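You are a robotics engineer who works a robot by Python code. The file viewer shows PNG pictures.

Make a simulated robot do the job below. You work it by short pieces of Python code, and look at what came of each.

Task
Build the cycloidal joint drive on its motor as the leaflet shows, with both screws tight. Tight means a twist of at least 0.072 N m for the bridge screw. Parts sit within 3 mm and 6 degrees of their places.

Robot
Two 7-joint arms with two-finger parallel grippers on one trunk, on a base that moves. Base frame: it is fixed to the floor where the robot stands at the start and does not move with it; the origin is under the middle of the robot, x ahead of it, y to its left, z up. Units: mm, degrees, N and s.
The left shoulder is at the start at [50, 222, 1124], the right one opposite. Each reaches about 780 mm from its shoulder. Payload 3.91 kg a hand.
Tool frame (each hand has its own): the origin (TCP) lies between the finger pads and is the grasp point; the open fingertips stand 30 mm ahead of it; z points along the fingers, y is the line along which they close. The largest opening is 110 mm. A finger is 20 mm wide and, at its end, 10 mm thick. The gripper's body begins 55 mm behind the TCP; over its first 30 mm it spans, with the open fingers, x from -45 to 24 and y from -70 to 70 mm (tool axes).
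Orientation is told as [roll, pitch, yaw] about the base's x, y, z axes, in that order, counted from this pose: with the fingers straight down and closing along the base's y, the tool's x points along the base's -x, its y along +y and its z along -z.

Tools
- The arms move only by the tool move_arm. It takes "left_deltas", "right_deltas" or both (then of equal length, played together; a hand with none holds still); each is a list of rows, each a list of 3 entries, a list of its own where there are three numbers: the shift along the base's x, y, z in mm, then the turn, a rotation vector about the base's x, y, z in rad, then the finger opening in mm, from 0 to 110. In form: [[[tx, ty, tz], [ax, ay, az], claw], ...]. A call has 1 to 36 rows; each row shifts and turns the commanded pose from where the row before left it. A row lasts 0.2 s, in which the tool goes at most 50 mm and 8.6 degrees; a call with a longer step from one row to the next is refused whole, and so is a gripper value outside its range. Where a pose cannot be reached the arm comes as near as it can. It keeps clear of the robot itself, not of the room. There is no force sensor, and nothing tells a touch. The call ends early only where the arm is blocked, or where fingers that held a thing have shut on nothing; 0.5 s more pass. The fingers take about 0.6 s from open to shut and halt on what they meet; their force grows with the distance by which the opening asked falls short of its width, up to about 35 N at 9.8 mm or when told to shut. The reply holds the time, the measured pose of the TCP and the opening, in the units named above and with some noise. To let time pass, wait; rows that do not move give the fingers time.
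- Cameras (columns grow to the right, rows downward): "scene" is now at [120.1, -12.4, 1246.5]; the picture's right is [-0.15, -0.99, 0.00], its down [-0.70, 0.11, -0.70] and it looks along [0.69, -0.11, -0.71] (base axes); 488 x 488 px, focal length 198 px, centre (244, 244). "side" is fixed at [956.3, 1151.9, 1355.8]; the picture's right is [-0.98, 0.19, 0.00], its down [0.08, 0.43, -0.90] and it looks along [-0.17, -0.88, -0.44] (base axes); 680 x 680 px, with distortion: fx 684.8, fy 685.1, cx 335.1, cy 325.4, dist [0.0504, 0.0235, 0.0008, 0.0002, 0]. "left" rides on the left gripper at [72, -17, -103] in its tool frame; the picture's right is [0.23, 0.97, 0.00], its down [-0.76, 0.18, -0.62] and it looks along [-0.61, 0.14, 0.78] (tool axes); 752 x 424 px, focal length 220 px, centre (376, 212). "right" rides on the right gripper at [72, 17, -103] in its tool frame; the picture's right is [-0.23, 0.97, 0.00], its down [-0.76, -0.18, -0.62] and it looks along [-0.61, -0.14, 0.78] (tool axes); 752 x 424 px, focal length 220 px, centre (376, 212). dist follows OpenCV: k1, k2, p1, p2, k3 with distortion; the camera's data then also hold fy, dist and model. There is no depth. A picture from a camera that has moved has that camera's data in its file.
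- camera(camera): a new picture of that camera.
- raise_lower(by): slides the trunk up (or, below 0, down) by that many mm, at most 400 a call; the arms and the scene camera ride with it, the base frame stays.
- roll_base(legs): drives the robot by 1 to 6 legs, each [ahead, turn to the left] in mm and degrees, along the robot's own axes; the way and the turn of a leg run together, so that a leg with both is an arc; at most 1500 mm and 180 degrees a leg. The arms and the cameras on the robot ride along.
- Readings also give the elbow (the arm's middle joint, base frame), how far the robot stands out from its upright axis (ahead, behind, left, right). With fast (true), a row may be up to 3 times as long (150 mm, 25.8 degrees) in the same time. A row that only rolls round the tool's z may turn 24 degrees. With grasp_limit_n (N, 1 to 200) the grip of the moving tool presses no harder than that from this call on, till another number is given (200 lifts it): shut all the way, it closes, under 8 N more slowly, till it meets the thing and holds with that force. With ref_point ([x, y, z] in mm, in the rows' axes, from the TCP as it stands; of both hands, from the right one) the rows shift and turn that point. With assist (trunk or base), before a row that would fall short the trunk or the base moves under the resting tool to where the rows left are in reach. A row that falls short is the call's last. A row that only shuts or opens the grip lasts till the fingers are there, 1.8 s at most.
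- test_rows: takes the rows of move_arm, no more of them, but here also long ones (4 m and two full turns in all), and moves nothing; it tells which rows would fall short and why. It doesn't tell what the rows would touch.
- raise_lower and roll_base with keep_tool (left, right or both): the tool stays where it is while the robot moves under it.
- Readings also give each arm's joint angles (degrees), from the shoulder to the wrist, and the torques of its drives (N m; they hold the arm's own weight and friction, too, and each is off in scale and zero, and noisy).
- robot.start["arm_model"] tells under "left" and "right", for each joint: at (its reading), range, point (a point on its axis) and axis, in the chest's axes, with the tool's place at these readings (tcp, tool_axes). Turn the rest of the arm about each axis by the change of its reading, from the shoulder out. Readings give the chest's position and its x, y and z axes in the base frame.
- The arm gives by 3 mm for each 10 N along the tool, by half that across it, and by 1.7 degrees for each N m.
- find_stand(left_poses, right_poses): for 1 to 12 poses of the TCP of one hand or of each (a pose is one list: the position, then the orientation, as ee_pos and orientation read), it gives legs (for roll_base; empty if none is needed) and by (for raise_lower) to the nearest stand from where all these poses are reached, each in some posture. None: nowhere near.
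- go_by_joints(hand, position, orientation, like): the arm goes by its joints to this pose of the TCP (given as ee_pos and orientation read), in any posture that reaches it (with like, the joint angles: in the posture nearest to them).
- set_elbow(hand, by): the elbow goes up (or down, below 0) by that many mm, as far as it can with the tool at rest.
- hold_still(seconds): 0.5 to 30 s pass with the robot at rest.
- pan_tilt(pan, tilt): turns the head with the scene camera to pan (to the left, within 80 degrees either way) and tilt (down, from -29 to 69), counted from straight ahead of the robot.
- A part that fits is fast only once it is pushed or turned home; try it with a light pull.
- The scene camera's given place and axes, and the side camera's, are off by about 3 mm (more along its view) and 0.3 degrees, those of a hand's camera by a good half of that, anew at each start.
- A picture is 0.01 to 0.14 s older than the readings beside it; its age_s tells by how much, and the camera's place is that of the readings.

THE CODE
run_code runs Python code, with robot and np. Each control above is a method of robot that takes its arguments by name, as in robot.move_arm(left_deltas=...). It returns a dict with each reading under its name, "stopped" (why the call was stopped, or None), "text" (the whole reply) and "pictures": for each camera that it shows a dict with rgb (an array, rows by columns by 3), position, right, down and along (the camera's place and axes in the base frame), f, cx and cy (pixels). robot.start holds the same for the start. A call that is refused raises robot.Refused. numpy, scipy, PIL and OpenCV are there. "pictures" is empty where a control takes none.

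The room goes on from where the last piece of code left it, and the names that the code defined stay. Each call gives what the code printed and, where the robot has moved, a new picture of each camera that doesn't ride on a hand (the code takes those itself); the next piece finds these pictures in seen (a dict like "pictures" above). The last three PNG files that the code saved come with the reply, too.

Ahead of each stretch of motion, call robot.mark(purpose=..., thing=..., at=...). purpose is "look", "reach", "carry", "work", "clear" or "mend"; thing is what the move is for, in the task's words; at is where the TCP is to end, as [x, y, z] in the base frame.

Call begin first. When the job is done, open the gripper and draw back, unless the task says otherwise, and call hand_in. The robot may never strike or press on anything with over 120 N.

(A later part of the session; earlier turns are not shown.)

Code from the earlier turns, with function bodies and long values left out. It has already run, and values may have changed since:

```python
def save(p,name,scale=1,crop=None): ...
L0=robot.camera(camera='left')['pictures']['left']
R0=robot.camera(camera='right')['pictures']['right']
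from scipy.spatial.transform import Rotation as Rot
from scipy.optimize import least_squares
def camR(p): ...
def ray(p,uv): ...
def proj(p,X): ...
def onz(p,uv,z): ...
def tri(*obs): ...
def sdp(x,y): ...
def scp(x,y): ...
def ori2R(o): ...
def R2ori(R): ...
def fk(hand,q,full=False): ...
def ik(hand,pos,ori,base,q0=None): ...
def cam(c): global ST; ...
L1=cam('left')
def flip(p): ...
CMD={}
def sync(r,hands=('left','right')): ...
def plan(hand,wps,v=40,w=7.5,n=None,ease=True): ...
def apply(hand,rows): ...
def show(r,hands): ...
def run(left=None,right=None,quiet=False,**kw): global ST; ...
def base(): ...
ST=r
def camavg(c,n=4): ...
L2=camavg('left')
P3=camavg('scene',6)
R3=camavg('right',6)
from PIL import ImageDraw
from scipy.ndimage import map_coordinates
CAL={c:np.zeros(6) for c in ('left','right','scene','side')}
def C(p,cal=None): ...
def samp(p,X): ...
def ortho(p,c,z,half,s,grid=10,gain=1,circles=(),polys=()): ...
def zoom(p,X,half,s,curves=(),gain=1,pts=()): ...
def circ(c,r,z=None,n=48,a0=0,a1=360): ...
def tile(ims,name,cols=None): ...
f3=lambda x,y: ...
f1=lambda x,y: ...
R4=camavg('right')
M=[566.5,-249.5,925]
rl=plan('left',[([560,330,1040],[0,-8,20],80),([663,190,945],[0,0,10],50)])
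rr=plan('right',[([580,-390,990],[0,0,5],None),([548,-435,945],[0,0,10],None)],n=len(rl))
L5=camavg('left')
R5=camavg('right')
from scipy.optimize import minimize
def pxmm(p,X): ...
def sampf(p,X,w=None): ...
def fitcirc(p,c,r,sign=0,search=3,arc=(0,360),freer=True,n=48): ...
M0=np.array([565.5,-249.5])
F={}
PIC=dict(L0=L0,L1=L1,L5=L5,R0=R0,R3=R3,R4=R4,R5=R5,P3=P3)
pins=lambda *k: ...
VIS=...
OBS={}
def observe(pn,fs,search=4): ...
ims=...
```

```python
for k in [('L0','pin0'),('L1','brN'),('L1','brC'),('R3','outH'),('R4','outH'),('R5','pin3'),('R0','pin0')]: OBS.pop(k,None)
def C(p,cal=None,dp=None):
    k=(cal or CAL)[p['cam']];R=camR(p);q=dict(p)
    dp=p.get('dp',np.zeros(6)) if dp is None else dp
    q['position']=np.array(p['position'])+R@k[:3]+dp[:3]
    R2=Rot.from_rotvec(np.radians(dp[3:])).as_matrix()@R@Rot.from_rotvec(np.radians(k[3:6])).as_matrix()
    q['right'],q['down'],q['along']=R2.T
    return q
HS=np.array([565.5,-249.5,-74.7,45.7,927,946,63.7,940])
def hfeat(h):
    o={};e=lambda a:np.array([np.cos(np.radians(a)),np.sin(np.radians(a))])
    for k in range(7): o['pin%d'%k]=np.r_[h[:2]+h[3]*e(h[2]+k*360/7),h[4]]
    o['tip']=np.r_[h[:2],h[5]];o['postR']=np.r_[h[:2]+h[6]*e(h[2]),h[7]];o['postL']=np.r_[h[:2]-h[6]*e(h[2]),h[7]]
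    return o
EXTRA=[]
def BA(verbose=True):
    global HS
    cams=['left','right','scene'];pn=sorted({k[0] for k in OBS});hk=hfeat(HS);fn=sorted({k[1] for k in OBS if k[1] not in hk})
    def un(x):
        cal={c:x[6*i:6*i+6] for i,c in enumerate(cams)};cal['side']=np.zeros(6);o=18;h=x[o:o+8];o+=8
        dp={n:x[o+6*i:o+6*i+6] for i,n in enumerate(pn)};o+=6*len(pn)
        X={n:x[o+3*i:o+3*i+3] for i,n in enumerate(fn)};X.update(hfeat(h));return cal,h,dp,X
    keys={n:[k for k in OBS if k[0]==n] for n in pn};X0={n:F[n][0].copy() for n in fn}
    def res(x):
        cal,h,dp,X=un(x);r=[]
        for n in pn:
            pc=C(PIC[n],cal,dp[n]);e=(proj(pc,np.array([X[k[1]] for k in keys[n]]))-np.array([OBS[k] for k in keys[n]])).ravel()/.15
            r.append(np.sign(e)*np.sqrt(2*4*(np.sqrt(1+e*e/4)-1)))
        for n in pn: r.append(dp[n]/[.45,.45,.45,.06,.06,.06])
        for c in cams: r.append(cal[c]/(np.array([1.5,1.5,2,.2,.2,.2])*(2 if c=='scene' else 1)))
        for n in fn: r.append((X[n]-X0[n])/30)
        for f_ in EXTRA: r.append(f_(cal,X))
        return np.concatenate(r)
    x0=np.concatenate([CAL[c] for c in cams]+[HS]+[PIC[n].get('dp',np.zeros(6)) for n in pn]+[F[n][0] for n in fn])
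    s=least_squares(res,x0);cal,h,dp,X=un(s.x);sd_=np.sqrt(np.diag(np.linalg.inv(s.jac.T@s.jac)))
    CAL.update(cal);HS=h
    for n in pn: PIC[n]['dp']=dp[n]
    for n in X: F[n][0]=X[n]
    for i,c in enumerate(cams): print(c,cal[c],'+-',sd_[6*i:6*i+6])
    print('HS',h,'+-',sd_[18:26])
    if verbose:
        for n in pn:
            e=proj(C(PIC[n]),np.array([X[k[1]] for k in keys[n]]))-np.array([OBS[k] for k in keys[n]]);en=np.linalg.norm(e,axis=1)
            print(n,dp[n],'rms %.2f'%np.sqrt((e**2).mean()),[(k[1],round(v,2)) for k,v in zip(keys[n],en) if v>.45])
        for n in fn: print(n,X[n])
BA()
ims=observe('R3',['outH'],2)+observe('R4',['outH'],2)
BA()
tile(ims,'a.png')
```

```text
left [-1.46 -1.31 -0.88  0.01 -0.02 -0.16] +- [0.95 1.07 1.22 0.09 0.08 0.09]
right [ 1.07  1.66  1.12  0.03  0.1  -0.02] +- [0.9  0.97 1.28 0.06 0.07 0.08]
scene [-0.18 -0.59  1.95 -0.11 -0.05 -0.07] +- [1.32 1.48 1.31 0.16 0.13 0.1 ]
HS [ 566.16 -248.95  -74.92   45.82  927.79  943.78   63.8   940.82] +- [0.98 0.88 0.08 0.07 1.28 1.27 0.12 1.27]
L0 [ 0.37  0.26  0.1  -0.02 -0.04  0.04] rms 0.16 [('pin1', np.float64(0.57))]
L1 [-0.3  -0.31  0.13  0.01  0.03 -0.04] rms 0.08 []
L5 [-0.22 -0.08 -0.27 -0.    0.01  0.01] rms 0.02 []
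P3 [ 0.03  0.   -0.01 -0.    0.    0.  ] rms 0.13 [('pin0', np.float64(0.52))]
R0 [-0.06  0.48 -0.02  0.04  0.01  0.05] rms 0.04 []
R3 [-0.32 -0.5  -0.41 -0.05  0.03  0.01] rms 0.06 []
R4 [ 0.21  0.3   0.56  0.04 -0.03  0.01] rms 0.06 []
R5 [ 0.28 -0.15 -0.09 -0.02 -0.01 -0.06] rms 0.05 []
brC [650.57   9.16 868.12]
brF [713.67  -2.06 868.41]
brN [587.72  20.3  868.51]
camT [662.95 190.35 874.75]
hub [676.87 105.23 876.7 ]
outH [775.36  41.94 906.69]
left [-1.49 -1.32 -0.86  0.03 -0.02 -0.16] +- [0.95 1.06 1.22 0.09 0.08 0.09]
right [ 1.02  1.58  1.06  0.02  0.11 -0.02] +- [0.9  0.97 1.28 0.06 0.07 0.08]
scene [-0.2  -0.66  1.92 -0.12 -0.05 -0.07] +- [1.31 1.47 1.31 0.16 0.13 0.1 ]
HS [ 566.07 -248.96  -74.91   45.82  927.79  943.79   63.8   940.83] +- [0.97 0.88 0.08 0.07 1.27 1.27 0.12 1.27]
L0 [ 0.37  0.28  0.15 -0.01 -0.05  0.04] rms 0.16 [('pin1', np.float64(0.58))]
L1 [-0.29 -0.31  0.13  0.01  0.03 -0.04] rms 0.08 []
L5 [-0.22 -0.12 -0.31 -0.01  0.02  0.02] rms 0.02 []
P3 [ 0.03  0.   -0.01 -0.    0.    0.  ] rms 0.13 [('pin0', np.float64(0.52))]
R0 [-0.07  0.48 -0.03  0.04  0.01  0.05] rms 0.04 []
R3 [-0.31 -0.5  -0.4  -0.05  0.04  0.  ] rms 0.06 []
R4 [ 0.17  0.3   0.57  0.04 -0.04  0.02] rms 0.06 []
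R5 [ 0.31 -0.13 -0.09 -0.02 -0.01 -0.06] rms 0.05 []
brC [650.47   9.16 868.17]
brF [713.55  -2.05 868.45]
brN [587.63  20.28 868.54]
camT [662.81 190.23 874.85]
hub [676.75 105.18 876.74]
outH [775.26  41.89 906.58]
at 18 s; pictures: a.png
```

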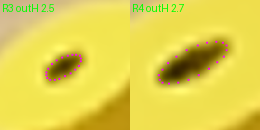

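```python
MOUNT={}
def toolpose(p):
    """TCP pose belonging to a hand picture (with the picture's fitted correction)"""
    Rm,tm=MOUNT[p['cam']];dp=p.get('dp',np.zeros(6))
    R=Rot.from_rotvec(np.radians(dp[3:])).as_matrix()@camR(p)@Rm.T
    return np.array(p['position'])+dp[:3]-R@tm,R
for h,p_ in (('left',L5),('right',R5)):
    R=ori2R(ST[h+'_orientation']);MOUNT[h]=(R.T@camR(p_),R.T@(p_['position']-np.array(ST[h+'_ee_pos'])));print(MOUNT[h][0].T.round(4).tolist(),MOUNT[h][1])
for h,p_ in (('left',L0),('right',R0)):
    R=ori2R(robot.start[h+'_orientation']);print((R.T@camR(p_)).T.round(4).tolist(),R.T@(p_['position']-np.array(robot.start[h+'_ee_pos'])))
def seg(a,b,n=20): return np.linspace(a,b,n)
def T2W(p,X):
    t,R=toolpose(p);return np.asarray(X,float)@R.T+t
def W2T(p,X):
    t,R=toolpose(p);return (np.asarray(X,float)-t)@R
def fing(p,w,s):
    y=s*w/2
    return [T2W(p,seg(*ab)) for ab in [([10,y,30],[-10,y,30]),([10,y,30],[10,y,-10]),([-10,y,30],[-10,y,-10]),([10,y,30],[10,y+s*10,30])]]
tile([zoom(p_,T2W(p_,[0,s*w/2,20]),25,9,fing(p_,w,s)) for s in (1,-1) for p_,w in ((L5,49),(L2,110),(R4,110.2)) ],'a.png',3)
M=HS[:2].copy()
def dshape(c,r,f,ang,z):
    a=np.degrees(np.arccos(f/r));A=circ(c,r,z,30,ang+a,ang+360-a);return np.vstack([A,seg(A[-1],A[0],8)])
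tile([zoom(R5,[*M,927],32,14,[dshape(M,3.5,2.5,-75,931),dshape(M,3.5,2.5,-75,915.8),circ(M,2,943.8)]),zoom(L5,[663,190,868],20,14,[circ(F['camT'][0],9.3),circ(F['camT'][0],9.3,860)])],'b.png')
```

```text
[[0.2259, 0.9742, -0.0003], [-0.761, 0.1762, -0.6244], [-0.6082, 0.1413, 0.7811]] [  73.47  -16.32 -104.52]
[[-0.2268, 0.974, -0.0007], [-0.7619, -0.1778, -0.6228], [-0.6067, -0.1407, 0.7824]] [  73.68   17.93 -103.26]
[[0.2271, 0.9739, -0.0001], [-0.7616, 0.1776, -0.6232], [-0.6069, 0.1416, 0.782]] [  73.2  -17.4 -102.9]
[[-0.2282, 0.9736, -0.0008], [-0.7604, -0.1787, -0.6244], [-0.608, -0.1418, 0.7811]] [  72.78   15.7  -101.57]
at 18 s; pictures: a.png, b.png
```

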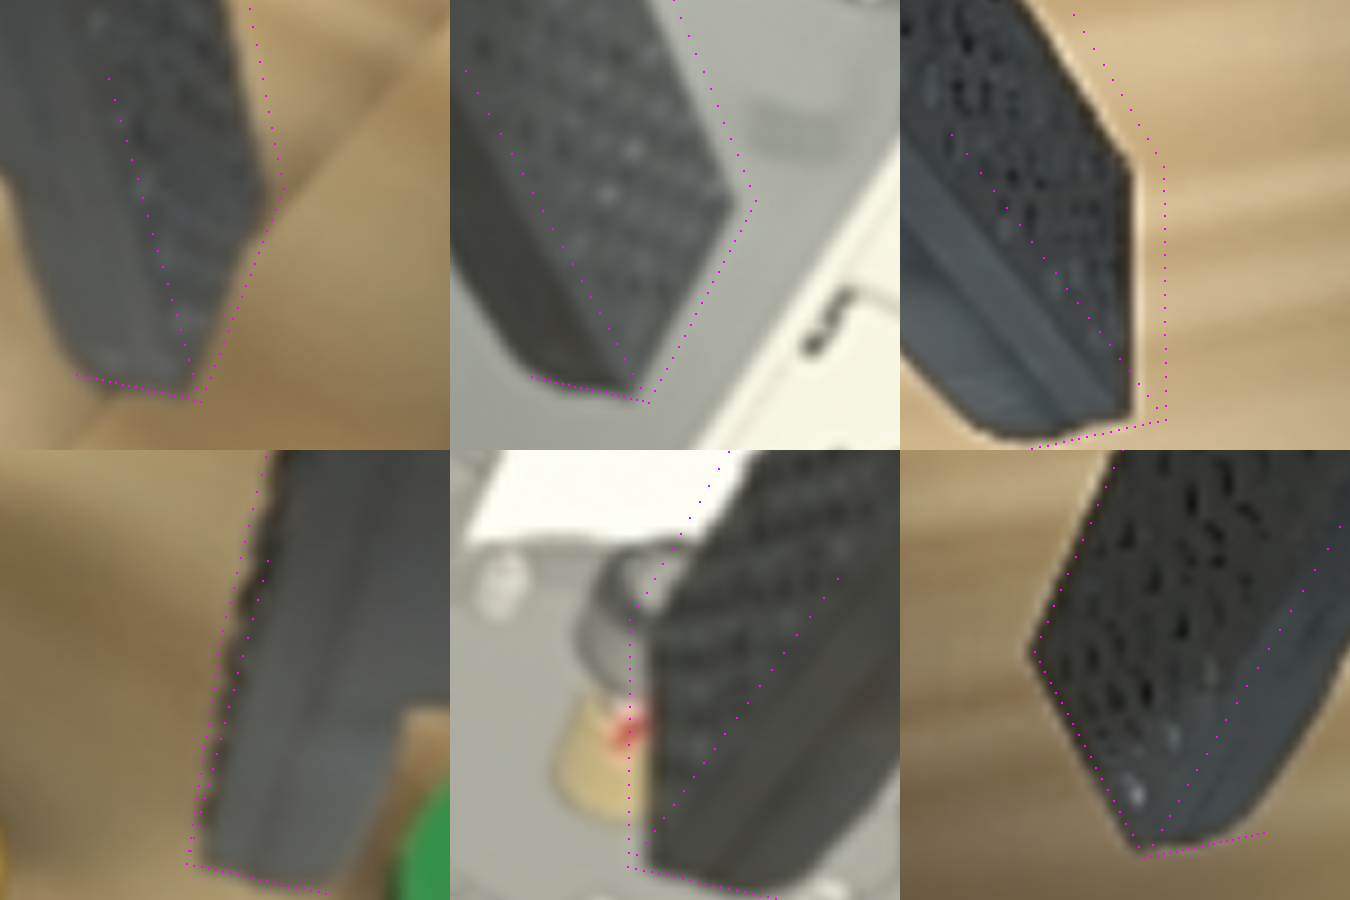

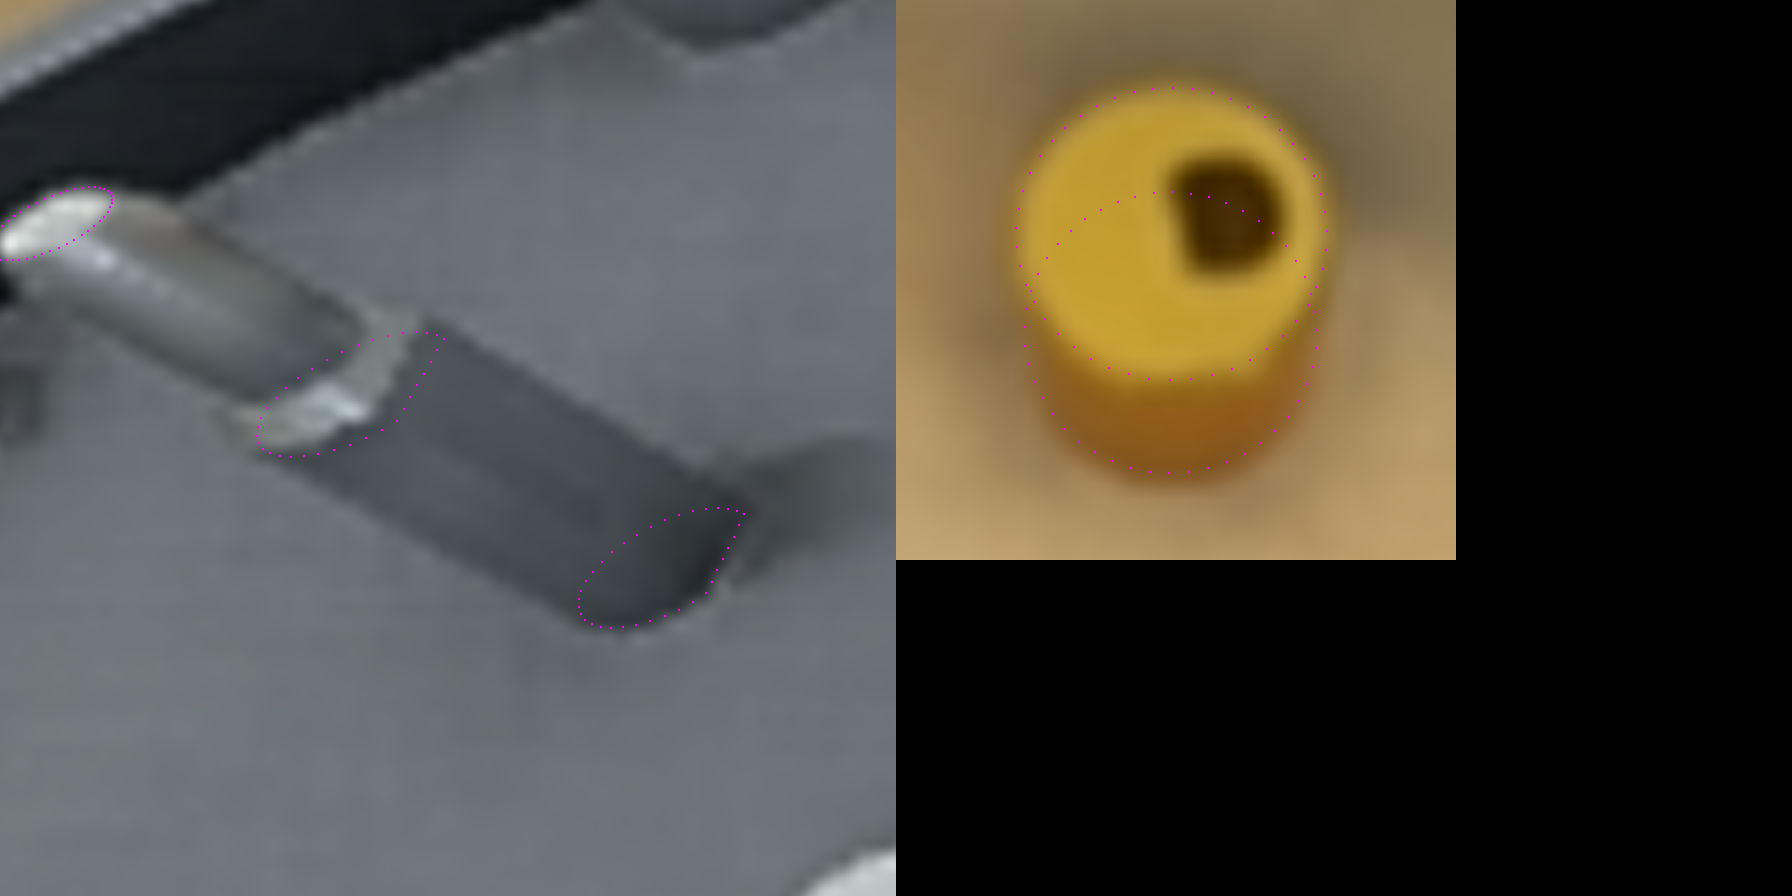

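```python
FO=[]
for (p_,w,s,off,near,far) in [(L5,49,1,(0,0),(187,397),(268,197)),(L2,110,1,(450,0),(635,398),(737,205)),(R4,110,1,(900,0),(1133,416),(1133,172)),(L5,49,-1,(0,450),(201,865),None),(L2,110,-1,(450,450),(648,868),(648,620)),(R4,110,-1,(900,450),(1138,855),(1027,652))]:
    z_=zoom(p_,T2W(p_,[0,s*w/2,20]),25,9)
    for sx,q in ((1,near),(-1,far)):
        if q: FO.append((p_['cam'],w,s,sx,z_.uv(q[0]-off[0],q[1]-off[1])))
def mk(sg):
    a=np.radians(13.13);b=np.radians(38.6)
    rt=np.array([sg*np.sin(a),np.cos(a),0]);hz=np.array([-np.cos(a),sg*np.sin(a),0])
    al=hz*np.sin(b)+np.array([0,0,np.cos(b)]);return np.array([rt,np.cross(al,rt),al]).T,-74.2*hz+[0,0,-103]
MOUNT={'left':mk(1),'right':mk(-1)}
def toolcam(h): 
    Rm,tm=MOUNT[h];return dict(cam=h,position=tm,right=Rm[:,0],down=Rm[:,1],along=Rm[:,2],f=L5['f'],cx=376,cy=212)
def fres(cal,X,a=9.4,dl=.7):
    return np.concatenate([(proj(C(toolcam(h),cal),[sx*a,s*(w/2+dl),30])-uv)/.5 for h,w,s,sx,uv in FO])
EXTRA[:]=[fres]
BA();print(fres(CAL,None)*.5)
def fitshape(p,fn,x0,steps,sign=0,h=None):
    """fn(x)->(points,outward normals); maximise the colour edge"""
    P_,N_=fn(np.array(x0,float));h=h or .6/np.sqrt(np.prod(pxmm(p,P_.mean(0))))
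    def sc_(x):
        P_,N_=fn(x);d=sampf(p,P_-h*N_)-sampf(p,P_+h*N_)
        e=np.linalg.norm(d,axis=-1) if sign==0 else sign*d.mean(-1)
        return -(np.sign(e)*(np.sqrt(np.abs(e)+4)-2)).mean()
    x=np.array(x0,float)
    for i in range(2):
        s=minimize(sc_,x,method='Nelder-Mead',options=dict(initial_simplex=np.vstack([x,x+np.diag(steps)]),xatol=.005,fatol=1e-5));x=s.x
    return x,-s.fun
def dsh(c,r,f,ang,z):
    P_=dshape(c,r,f,ang,z);N_=P_-np.r_[c[:2],z];N_/=np.linalg.norm(N_,axis=1)[:,None];N_[30:]=[np.cos(np.radians(ang)),np.sin(np.radians(ang)),0];return P_,N_
cT,rT,_=fitcirc(L5,F['camT'][0],9.4,0,1);print(cT,rT)
x,s=fitshape(L5,lambda x:dsh(x[:2],x[3],x[3]-1,x[2],cT[2]),[cT[0]+1.8,cT[1]-2.7,122,3.8],[.3,.3,5,.2],-1)
print(x,s,'ecc',cT[:2]-x[:2],np.degrees(np.arctan2(*(cT[:2]-x[:2])[::-1])))
tile([ortho(L5,cT,cT[2],14,24,grid=5,circles=[(*cT[:2],rT)],polys=[dshape(x[:2],x[3],x[3]-1,x[2],0)])],'a.png')
```

```text
left [-0.83 -1.11 -0.73  0.1  -0.06 -0.04] +- [0.23 0.26 0.36 0.09 0.07 0.06]
right [0.6  0.15 0.73 0.02 0.09 0.05] +- [0.24 0.23 0.38 0.06 0.06 0.06]
scene [-0.52  0.28  1.34 -0.13 -0.01  0.01] +- [1.1  1.24 0.69 0.16 0.13 0.09]
HS [ 565.1  -248.91  -75.     45.89  926.96  942.99   63.88  940.04] +- [0.31 0.26 0.06 0.05 0.42 0.42 0.1  0.43]
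L0 [ 0.21  0.34  0.23 -0.01 -0.05  0.04] rms 0.17 [('pin1', np.float64(0.62))]
L1 [-0.48 -0.62  0.01 -0.02  0.05 -0.04] rms 0.09 []
L5 [-0.25 -0.09 -0.45  0.    0.02  0.02] rms 0.02 []
P3 [ 0.01  0.01 -0.02  0.    0.    0.  ] rms 0.13 [('pin0', np.float64(0.54))]
R0 [-0.    0.7   0.03  0.06 -0.    0.06] rms 0.05 []
R3 [-0.27 -0.63 -0.27 -0.05  0.02 -0.01] rms 0.05 []
R4 [ 0.51  0.29  0.62  0.03 -0.05  0.01] rms 0.06 []
R5 [ 0.27 -0.   -0.15 -0.02 -0.   -0.07] rms 0.05 []
brC [649.98   9.43 867.43]
brF [713.13  -1.85 867.69]
brN [587.13  20.72 867.72]
camT [662.8  190.99 873.99]
hub [676.54 105.64 875.99]
outH [775.03  42.09 905.89]
[-0.22  0.22 -0.01  0.47  0.16  0.25  0.05  0.08 -0.03 -0.13 -0.09 -0.55  0.07  0.3   0.09  0.2   0.04 -1.15  0.25  0.59 -0.49 -0.36]
[662.83 190.99 873.99] 9.174907126693652
[664.92 188.49 125.78   3.76] 5.752640897138466 ecc [-2.09  2.51] 129.83625020436122
at 18 s; pictures: a.png
```

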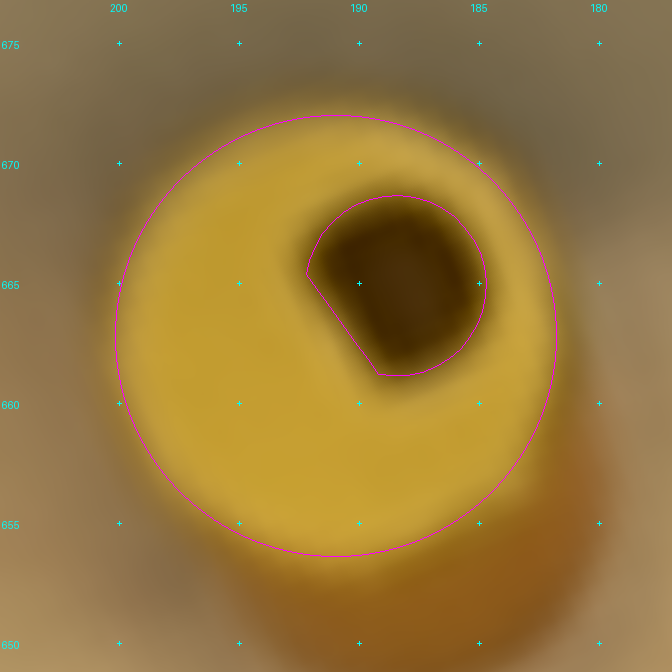

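```python
robot.mark(purpose='reach',thing='eccentric cam',at=[662.8,191,892])
rows=plan('left',[([663.3,191,915],[0,0,-22],40),([663.3,191,892],[0,0,-28],36)],v=20)
print(len(rows),robot.test_rows(left_deltas=rows)['text'])
r=run(left=rows)
L6=camavg('left');print(toolpose(L6)[0],R2ori(toolpose(L6)[1]))
def camfit(p,c0,ang):
    cT,rT,_=fitcirc(p,c0,9.3,0,1.5)
    e=np.array([np.cos(np.radians(ang)),np.sin(np.radians(ang))])
    x,s=fitshape(p,lambda x:dsh(x[:2],x[3],x[3]-1,x[2],cT[2]),[*(cT[:2]-3.2*e),ang,3.8],[.3,.3,5,.2],-1)
    print('top',cT,rT,'bore',x,'ecc',np.linalg.norm(cT[:2]-x[:2]),np.degrees(np.arctan2(*(cT[:2]-x[:2])[::-1])),'in tool',W2T(p,cT))
    return cT,x,ortho(p,cT,cT[2],16,20,grid=5,circles=[(*cT[:2],rT)],polys=[dshape(x[:2],x[3],x[3]-1,x[2],0)])
cT,xb,im=camfit(L6,F['camT'][0],125)
tile([im,zoom(L6,cT,40,8)],'a.png')
```

```text
7 every row is in reach
left pos [664.0, 189.3, 892.2] ori [-0.2, 0.1, -28.0] w 37.0 | cmd [663.3 191.  892. ] [ -0.   0. -28.]
   q [77.5, 70.6, -83.3, 109.2, -95.3, 86.6, -158.1] tq [9.54, 3.02, 6.47, -0.37, 0.12, -0.16, -0.14]
[663.05 189.63 892.14] [ -0.35   0.21 -28.11]
top [663.37 190.07 873.99] 9.519726396674377 bore [665.72 187.36 126.23   3.83] ecc 3.5865752692985238 130.95450121029035 in tool [-0.14  0.65 18.14]
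at 20 s; pictures: scene, side, a.png
```

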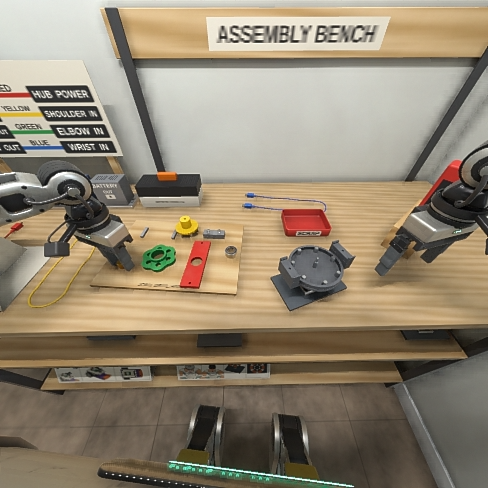

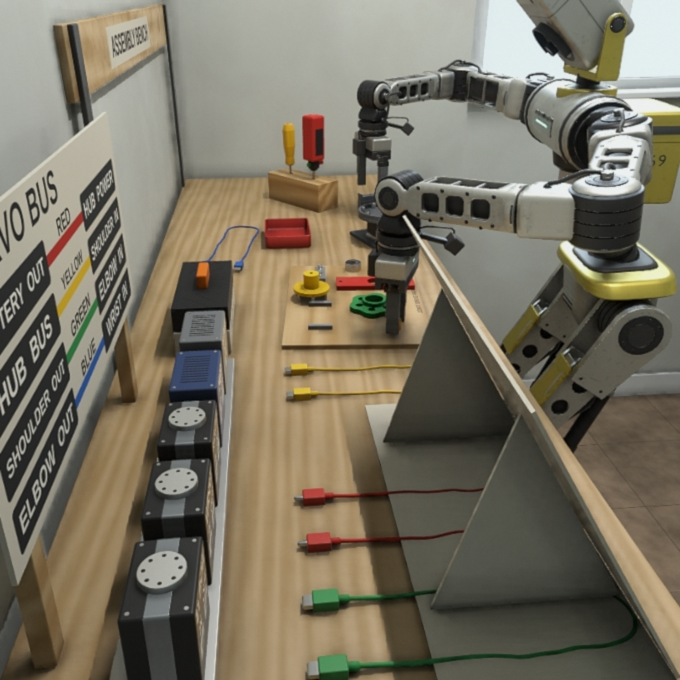

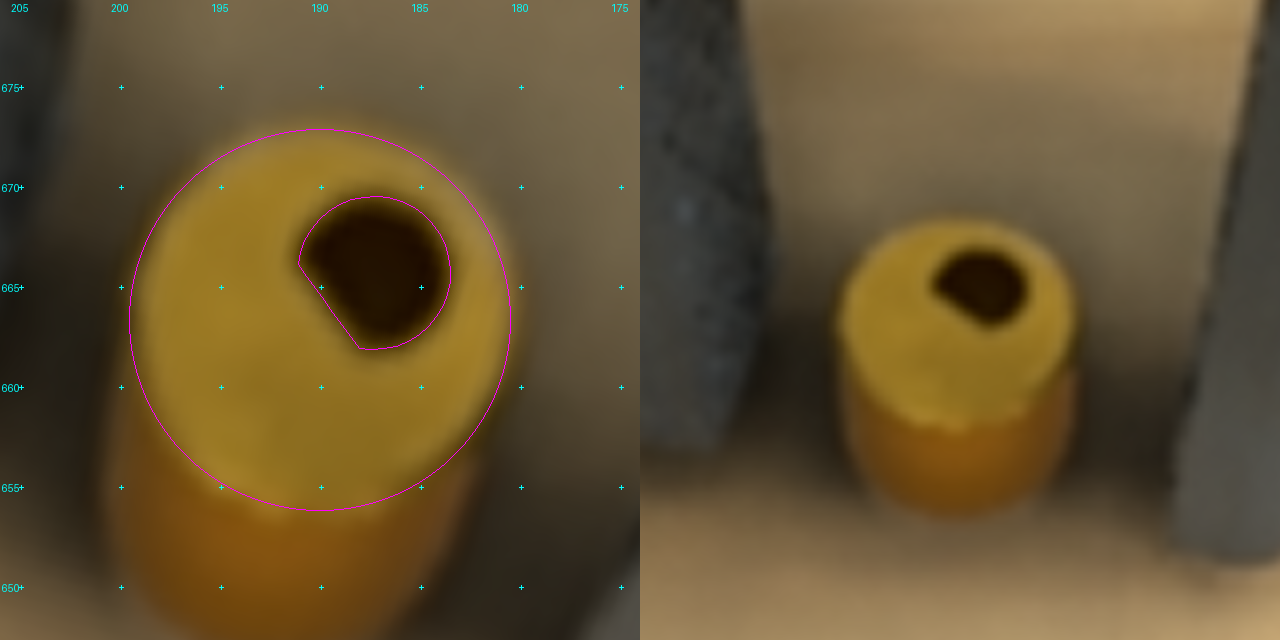

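```python
Z=[0,0,0]
r=run(left=[[Z,Z,0]])
L7=camavg('left');print(toolpose(L7)[0],R2ori(toolpose(L7)[1]))
cT,xb,im=camfit(L7,T2W(L7,[-.1,0,18.1]),127)
print(W2T(L7,[*xb[:2],cT[2]]))
tile([im,zoom(L7,cT,40,8)],'a.png')
```

```text
left pos [664.0, 189.3, 892.0] ori [-0.2, 0.1, -28.0] w 18.0 | cmd [663.3 191.  892. ] [ -0.   0. -28.]
   q [77.5, 70.6, -83.3, 109.2, -95.3, 86.6, -158.1] tq [9.61, 2.62, 6.58, -0.37, 0.17, -0.09, -0.18]
[663.17 189.61 891.85] [ -0.36   0.19 -28.12]
top [663.87 189.68 873.75] 9.057616961912831 bore [665.71 187.02 126.39   3.84] ecc 3.2333646650877124 124.5274776741458 in tool [-0.65  0.51 18.09]
[-3.52 -0.98 18.09]
at 20 s; pictures: scene, side, a.png
```

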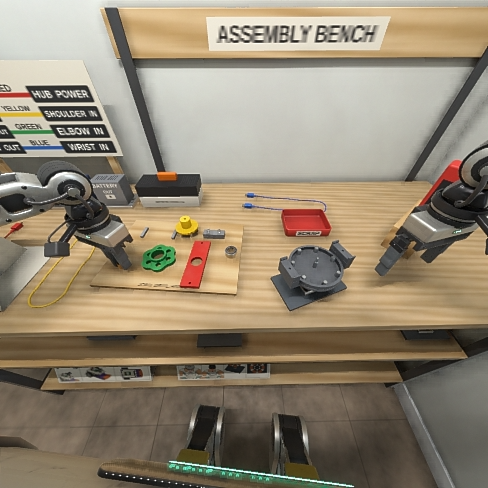

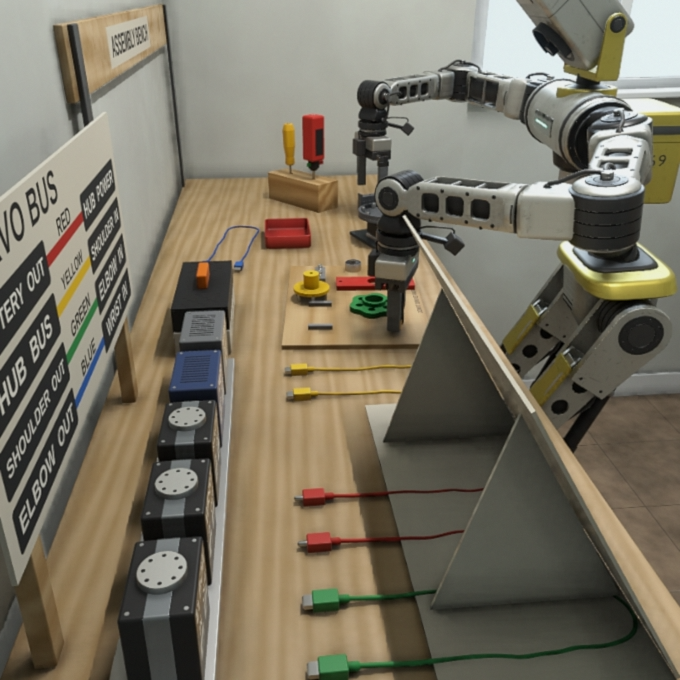

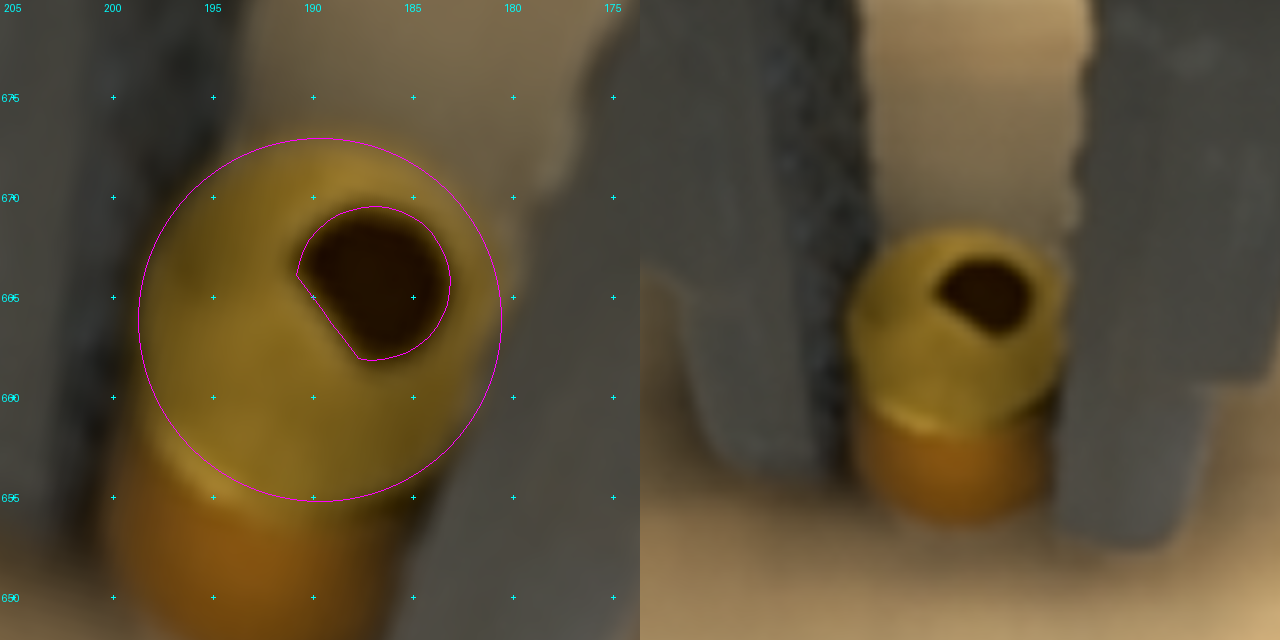

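```python
M=HS[:2].copy()
def tcp_for(X,ori,pt): return np.array(X,float)-ori2R(ori)@np.array(pt,float)
BORE=np.array([-3.5,-1.0,34.1])
tg=tcp_for([*M,948],[0,0,130.4],BORE)
rows=plan('left',[([661,183,935],[0,0,-22],None),([615,-40,1005],[0,0,55],None),(tg+[2,12,14],[0,0,124],None),(tg,[0,0,130.4],None)],w=8.2)
t=robot.test_rows(left_deltas=rows)['text'];print(len(rows),t)
if 'every row' in t:
    robot.mark(purpose='carry',thing='eccentric cam',at=tg.tolist())
    r=run(left=rows)
    L8=camavg('left');R8=camavg('right');print(toolpose(L8)[0],R2ori(toolpose(L8)[1]),R8['position'],R5['position'])
    save(flip(L8),'a.png',2);save(flip(R8),'b.png',5,(0,120,240,330))
```

```text
22 every row is in reach
left pos [566.3, -253.9, 981.0] ori [0.0, 0.0, 130.2] w 18.0 | cmd [ 566.61 -252.23  982.1 ] [  0.    0.  130.4]
   q [95.8, -8.1, -87.4, 74.4, -84.9, 93.3, 44.3] tq [13.3, 2.06, 6.32, -1.17, 0.03, -0.15, -0.18]
[ 566.35 -254.23  982.3 ] [ -0.1   -0.1  130.01] [ 473.4 -431.8 1048.8] [ 471.3 -431.8 1048. ]
at 25 s; pictures: scene, side, a.png, b.png
```

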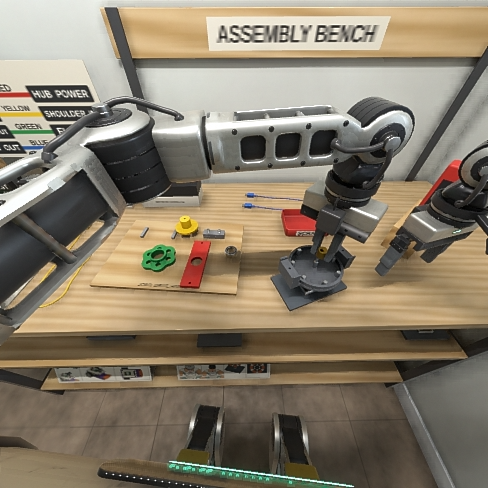

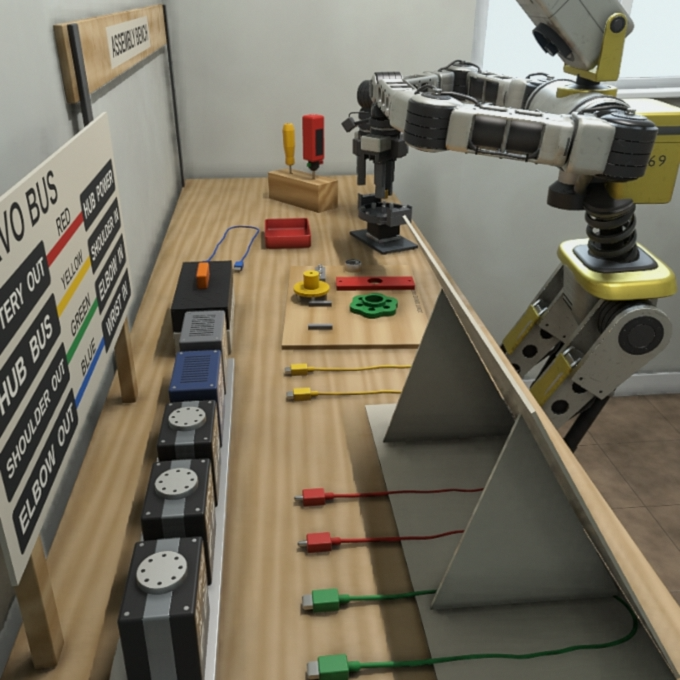

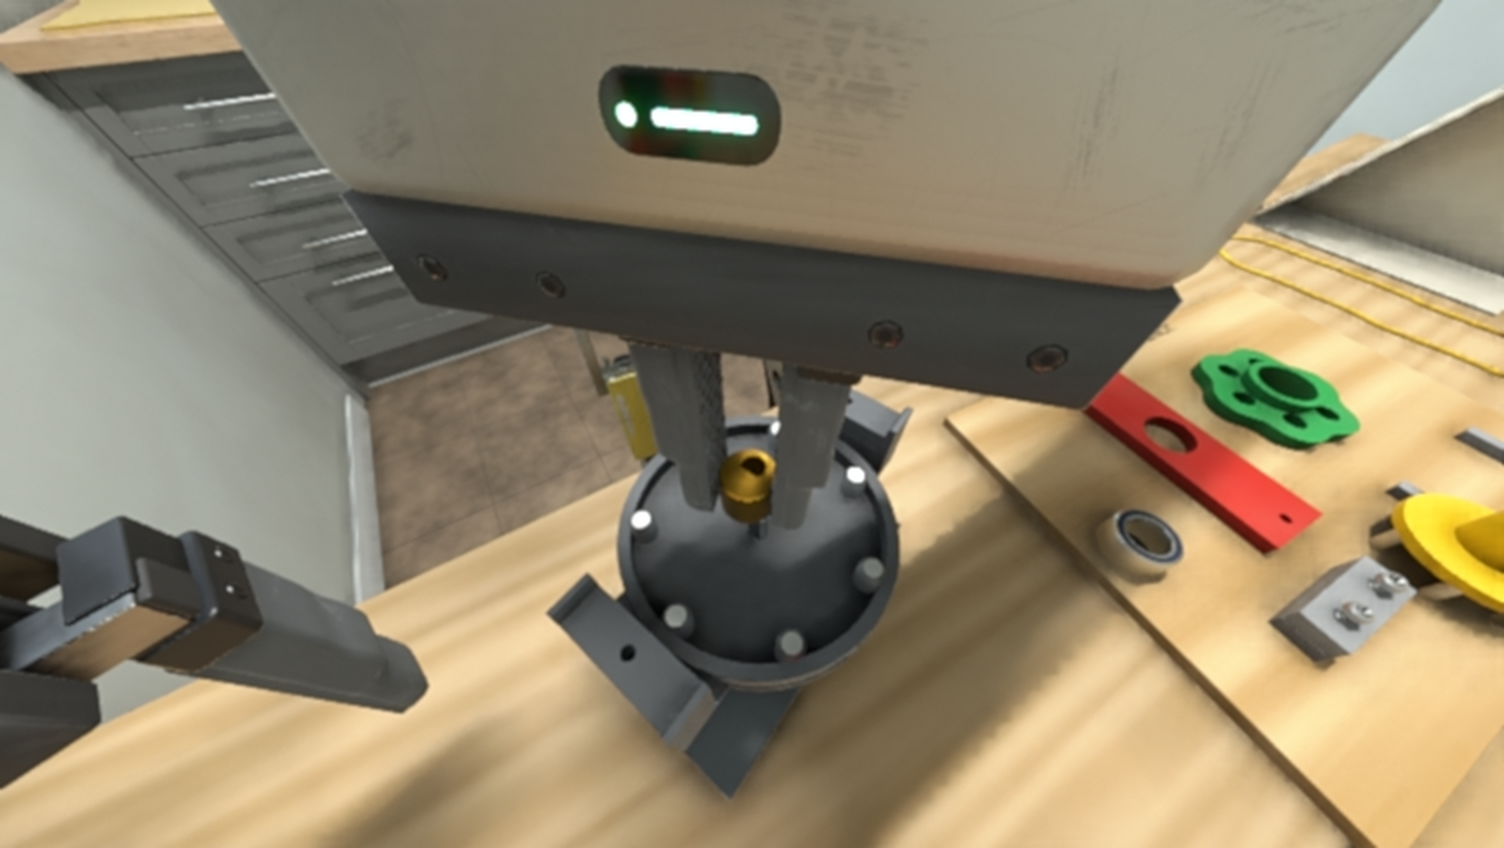

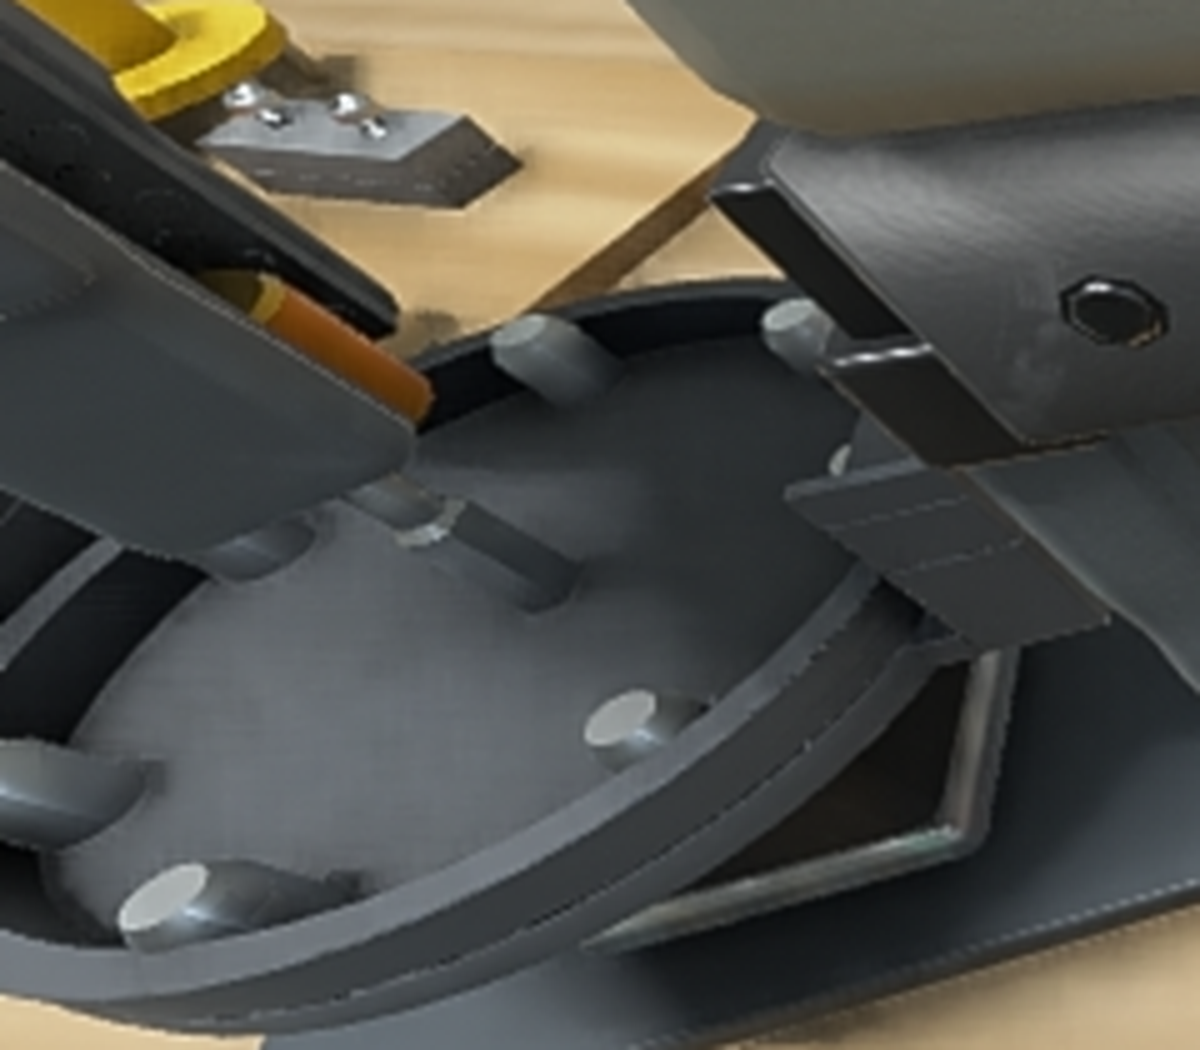

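```python
def reg(p,fs,search=2.5,pr=True):
    p['dp']=np.zeros(6);uv=[];X=[]
    for fn in fs:
        c,rr_,s=fitcirc(p,F[fn][0],F[fn][1],F[fn][2],search);uv.append(proj(C(p),c));X.append(F[fn][0])
    uv=np.array(uv);X=np.array(X)
    def res(dp):
        e=(proj(C(p,None,dp),X)-uv).ravel()/.12
        return np.r_[np.sign(e)*np.sqrt(4*np.log1p(e*e/4)),dp/[1,1,1,.08,.08,.08]]
    d0=least_squares(lambda dp:np.r_[(proj(C(p,None,dp),X)-uv).ravel()/.12,dp/[1,1,1,.08,.08,.08]],np.zeros(6),loss='soft_l1').x
    p['dp']=least_squares(res,d0).x
    if pr: print('reg',p['cam'],p['dp'],np.linalg.norm(proj(C(p),X)-uv,axis=1))
for k in range(7): F['pin%d'%k][1]=3.55
PIC['L8']=L8
ims=observe('L8',pins(0,1,2,3,6)+['postR','brF','brC','hub'],2.5)
BA();M=HS[:2].copy()
reg(R8,pins(1,2,5,6))
cT,xb,im=camfit(L8,T2W(L8,[-.3,.4,18.1]),-75)
print('bore in tool',W2T(L8,[*xb[:2],cT[2]]),'tcp',toolpose(L8)[0],R2ori(toolpose(L8)[1]))
b=T2W(L8,BORE);print('bore bottom',b,'err',b[:2]-M)
E=np.array([np.cos(np.radians(-75)),np.sin(np.radians(-75))])
cc=np.r_[b[:2]+3.5*E,b[2]]
tile([im,zoom(R8,cc,40,8,[circ(cc,9.5),circ(cc,9.5,cc[2]+15)],1.3)],'a.png');tile(ims,'b.png')
```

```text
left [-0.86 -1.13 -0.47  0.1  -0.05 -0.04] +- [0.19 0.22 0.31 0.07 0.05 0.05]
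right [0.57 0.15 0.93 0.02 0.09 0.04] +- [0.22 0.23 0.34 0.06 0.05 0.05]
scene [-0.51  0.29  1.55 -0.13 -0.02  0.  ] +- [1.08 1.23 0.67 0.16 0.13 0.09]
HS [ 565.39 -249.02  -74.98   45.93  926.66  942.7    63.92  939.75] +- [0.24 0.23 0.06 0.05 0.36 0.36 0.08 0.37]
L0 [ 0.2   0.33  0.29 -0.02 -0.04  0.04] rms 0.17 [('pin1', np.float64(0.63))]
L1 [-0.42 -0.63  0.06 -0.03  0.05 -0.03] rms 0.09 []
L5 [-0.15 -0.08 -0.46  0.    0.02  0.02] rms 0.02 []
L8 [-0.51  0.29 -0.06  0.01  0.03 -0.01] rms 0.09 []
P3 [ 0.01  0.01 -0.02  0.    0.    0.  ] rms 0.13 [('pin0', np.float64(0.54))]
R0 [-0.01  0.67  0.04  0.06 -0.    0.06] rms 0.05 []
R3 [-0.2  -0.66 -0.24 -0.05  0.02 -0.01] rms 0.05 []
R4 [ 0.66  0.27  0.6   0.03 -0.05  0.01] rms 0.05 []
R5 [ 0.42 -0.2  -0.2  -0.02 -0.   -0.06] rms 0.05 []
brC [650.27   9.46 867.11]
brF [713.41  -1.83 867.35]
brN [587.39  20.74 867.39]
camT [663.09 191.08 873.71]
hub [676.86 105.71 875.68]
outH [775.34  42.13 905.62]
reg right [-1.16 -0.51 -1.35 -0.01 -0.02  0.05] [0.08 0.11 0.04 0.03]
top [ 566.72 -255.13  964.18] 8.463920801604313 bore [ 564.22 -250.51  -74.56    3.78] ecc 5.257561997183644 -61.61886120004924 in tool [ 1.58  0.1  18.1 ]
bore in tool [-3.57 -0.96 18.11] tcp [ 565.79 -253.91  982.28] [ -0.08  -0.13 130.  ]
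bore bottom [ 564.29 -250.5   948.19] err [-1.1  -1.48]
at 25 s; pictures: a.png, b.png
```

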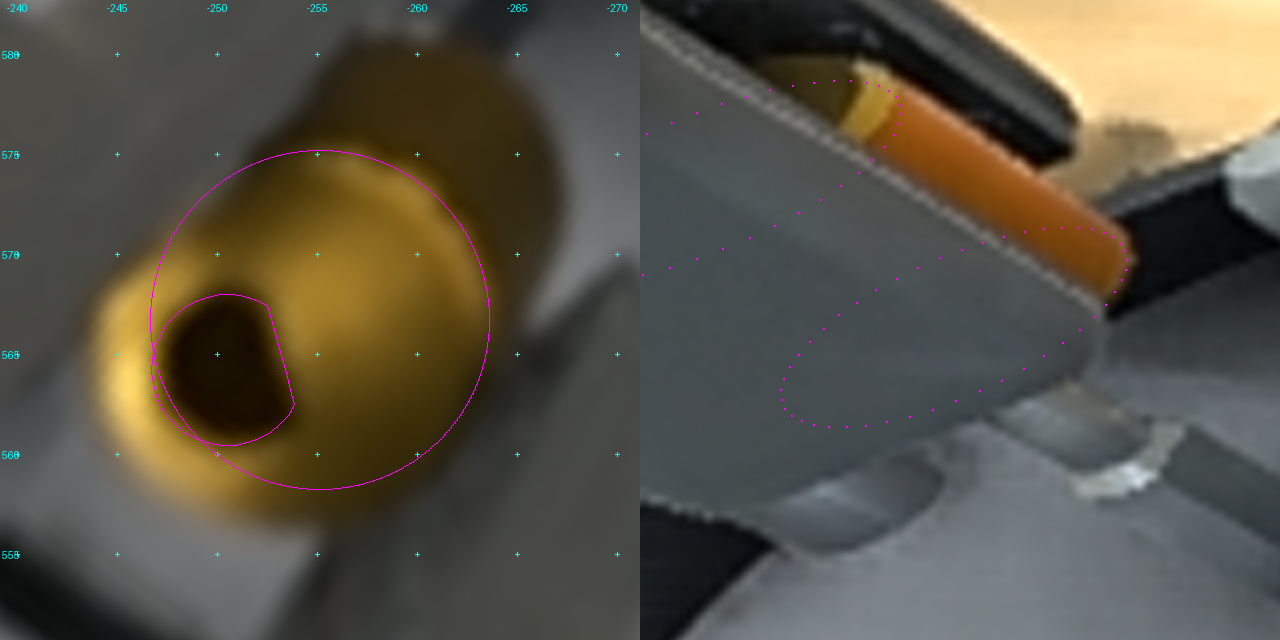

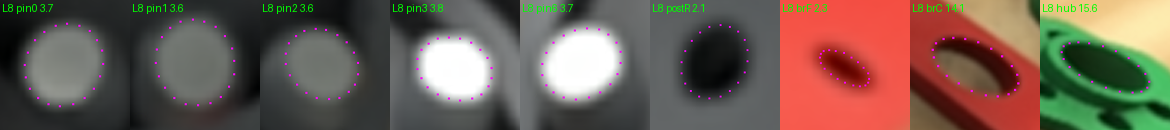

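```python
def rel(hand,steps,g=None):
    g=CMD[hand][2] if g is None else g
    return [[[float(v) for v in s[:3]],(np.radians(s[3:6]).tolist() if len(s)>3 else [0,0,0]),float(g)] for s in steps]
robot.mark(purpose='carry',thing='eccentric cam',at=(CMD['left'][0]+[1.1,1.5,-12]).tolist())
r=run(left=rel('left',[[1.1,1.5,-2],[0,0,-3],[0,0,-4],[0,0,-3]]))
def camstate():
    L=camavg('left',3);R=camavg('right',3);reg(L,pins(0,1,2,3,6)+['postR']);reg(R,pins(1,5,6))
    b=T2W(L,BORE);print('tcp',toolpose(L)[0],R2ori(toolpose(L)[1]),'bore bottom',b,'err',b[:2]-M)
    x,s=fitshape(L,lambda x:dsh(x[:2],3.8,2.8,x[2],b[2]+16),[*b[:2],-75],[.3,.3,5],-1);print('bore fit',x)
    cc=np.r_[b[:2]+3.5*E,b[2]];cv=[circ(cc,9.6),circ(cc,9.6,cc[2]+15)]
    tile([zoom(L,cc,40,8,cv,1.3),zoom(R,cc,40,8,cv,1.3)],'a.png');return L,R
L9,R9=camstate()
```

```text
left pos [565.8, -252.8, 970.9] ori [0.0, 0.0, 130.1] w 18.0 | cmd [ 567.71 -250.73  970.1 ] [  0.    0.  130.4]
   q [94.7, -7.5, -88.3, 75.6, -85.7, 92.2, 44.6] tq [13.22, 2.57, 6.17, -0.87, 0.22, 0.14, -0.2]
reg left [-0.59  0.24 -0.33  0.01  0.02 -0.08] [0.21 0.04 0.26 0.15 0.06 0.06]
reg right [-1.18 -0.27 -1.27 -0.06 -0.    0.  ] [0.05 0.06 0.07]
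tcp [ 565.79 -251.4   971.07] [  0.11  -0.06 129.92] bore bottom [ 564.24 -248.1   936.97] err [-1.15  0.92]
bore fit [ 564.21 -248.06  -75.27]
at 26 s; pictures: scene, side, a.png
```

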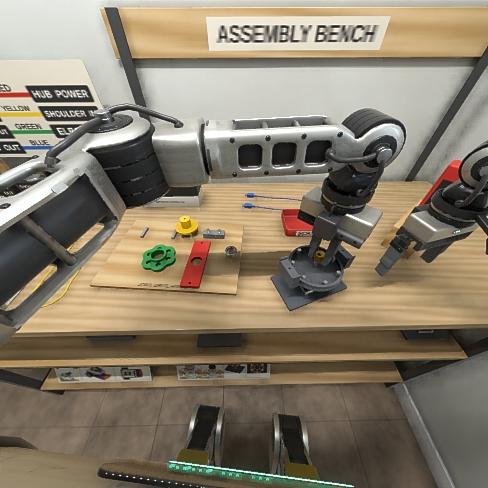

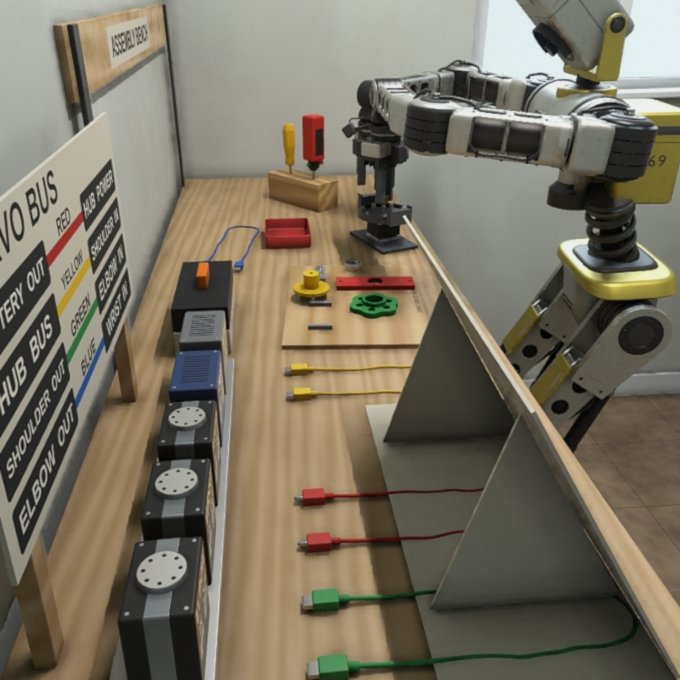

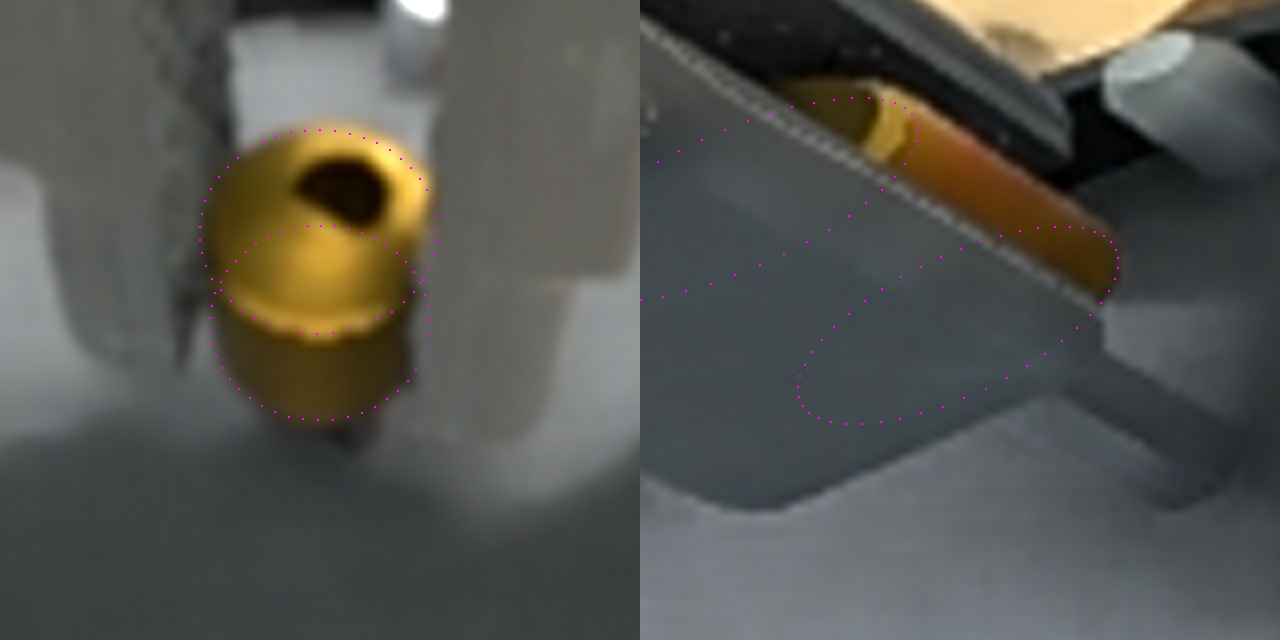

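```python
robot.mark(purpose='work',thing='eccentric cam',at=(CMD['left'][0]+[.9,-.7,-11]).tolist())
r=run(left=rel('left',[[.6,-.5,-2],[.3,-.2,-2],[0,0,-2],[0,0,-2.5],[0,0,-2.5]]))
L9,R9=camstate()
```

```text
left pos [566.8, -251.8, 960.2] ori [0.1, -0.3, 129.9] w 18.0 | cmd [ 568.61 -251.43  959.1 ] [  0.    0.  130.4]
   q [93.5, -7.6, -89.3, 75.2, -86.4, 91.3, 44.3] tq [13.44, 2.36, 5.88, -1.83, -0.46, -0.1, -0.2]
reg left [-1.64  0.48 -0.96  0.    0.06 -0.06] [0.16 0.09 0.21 0.1  0.1  0.04]
reg right [-1.3  -0.36 -1.24 -0.05 -0.02 -0.01] [0.08 0.05 0.1 ]
tcp [ 566.77 -251.82  959.45] [  0.13  -0.22 129.89] bore bottom [ 565.15 -248.44  925.36] err [-0.25  0.58]
bore fit [ 565.03 -248.6   -73.25]
at 28 s; pictures: scene, side, a.png
```

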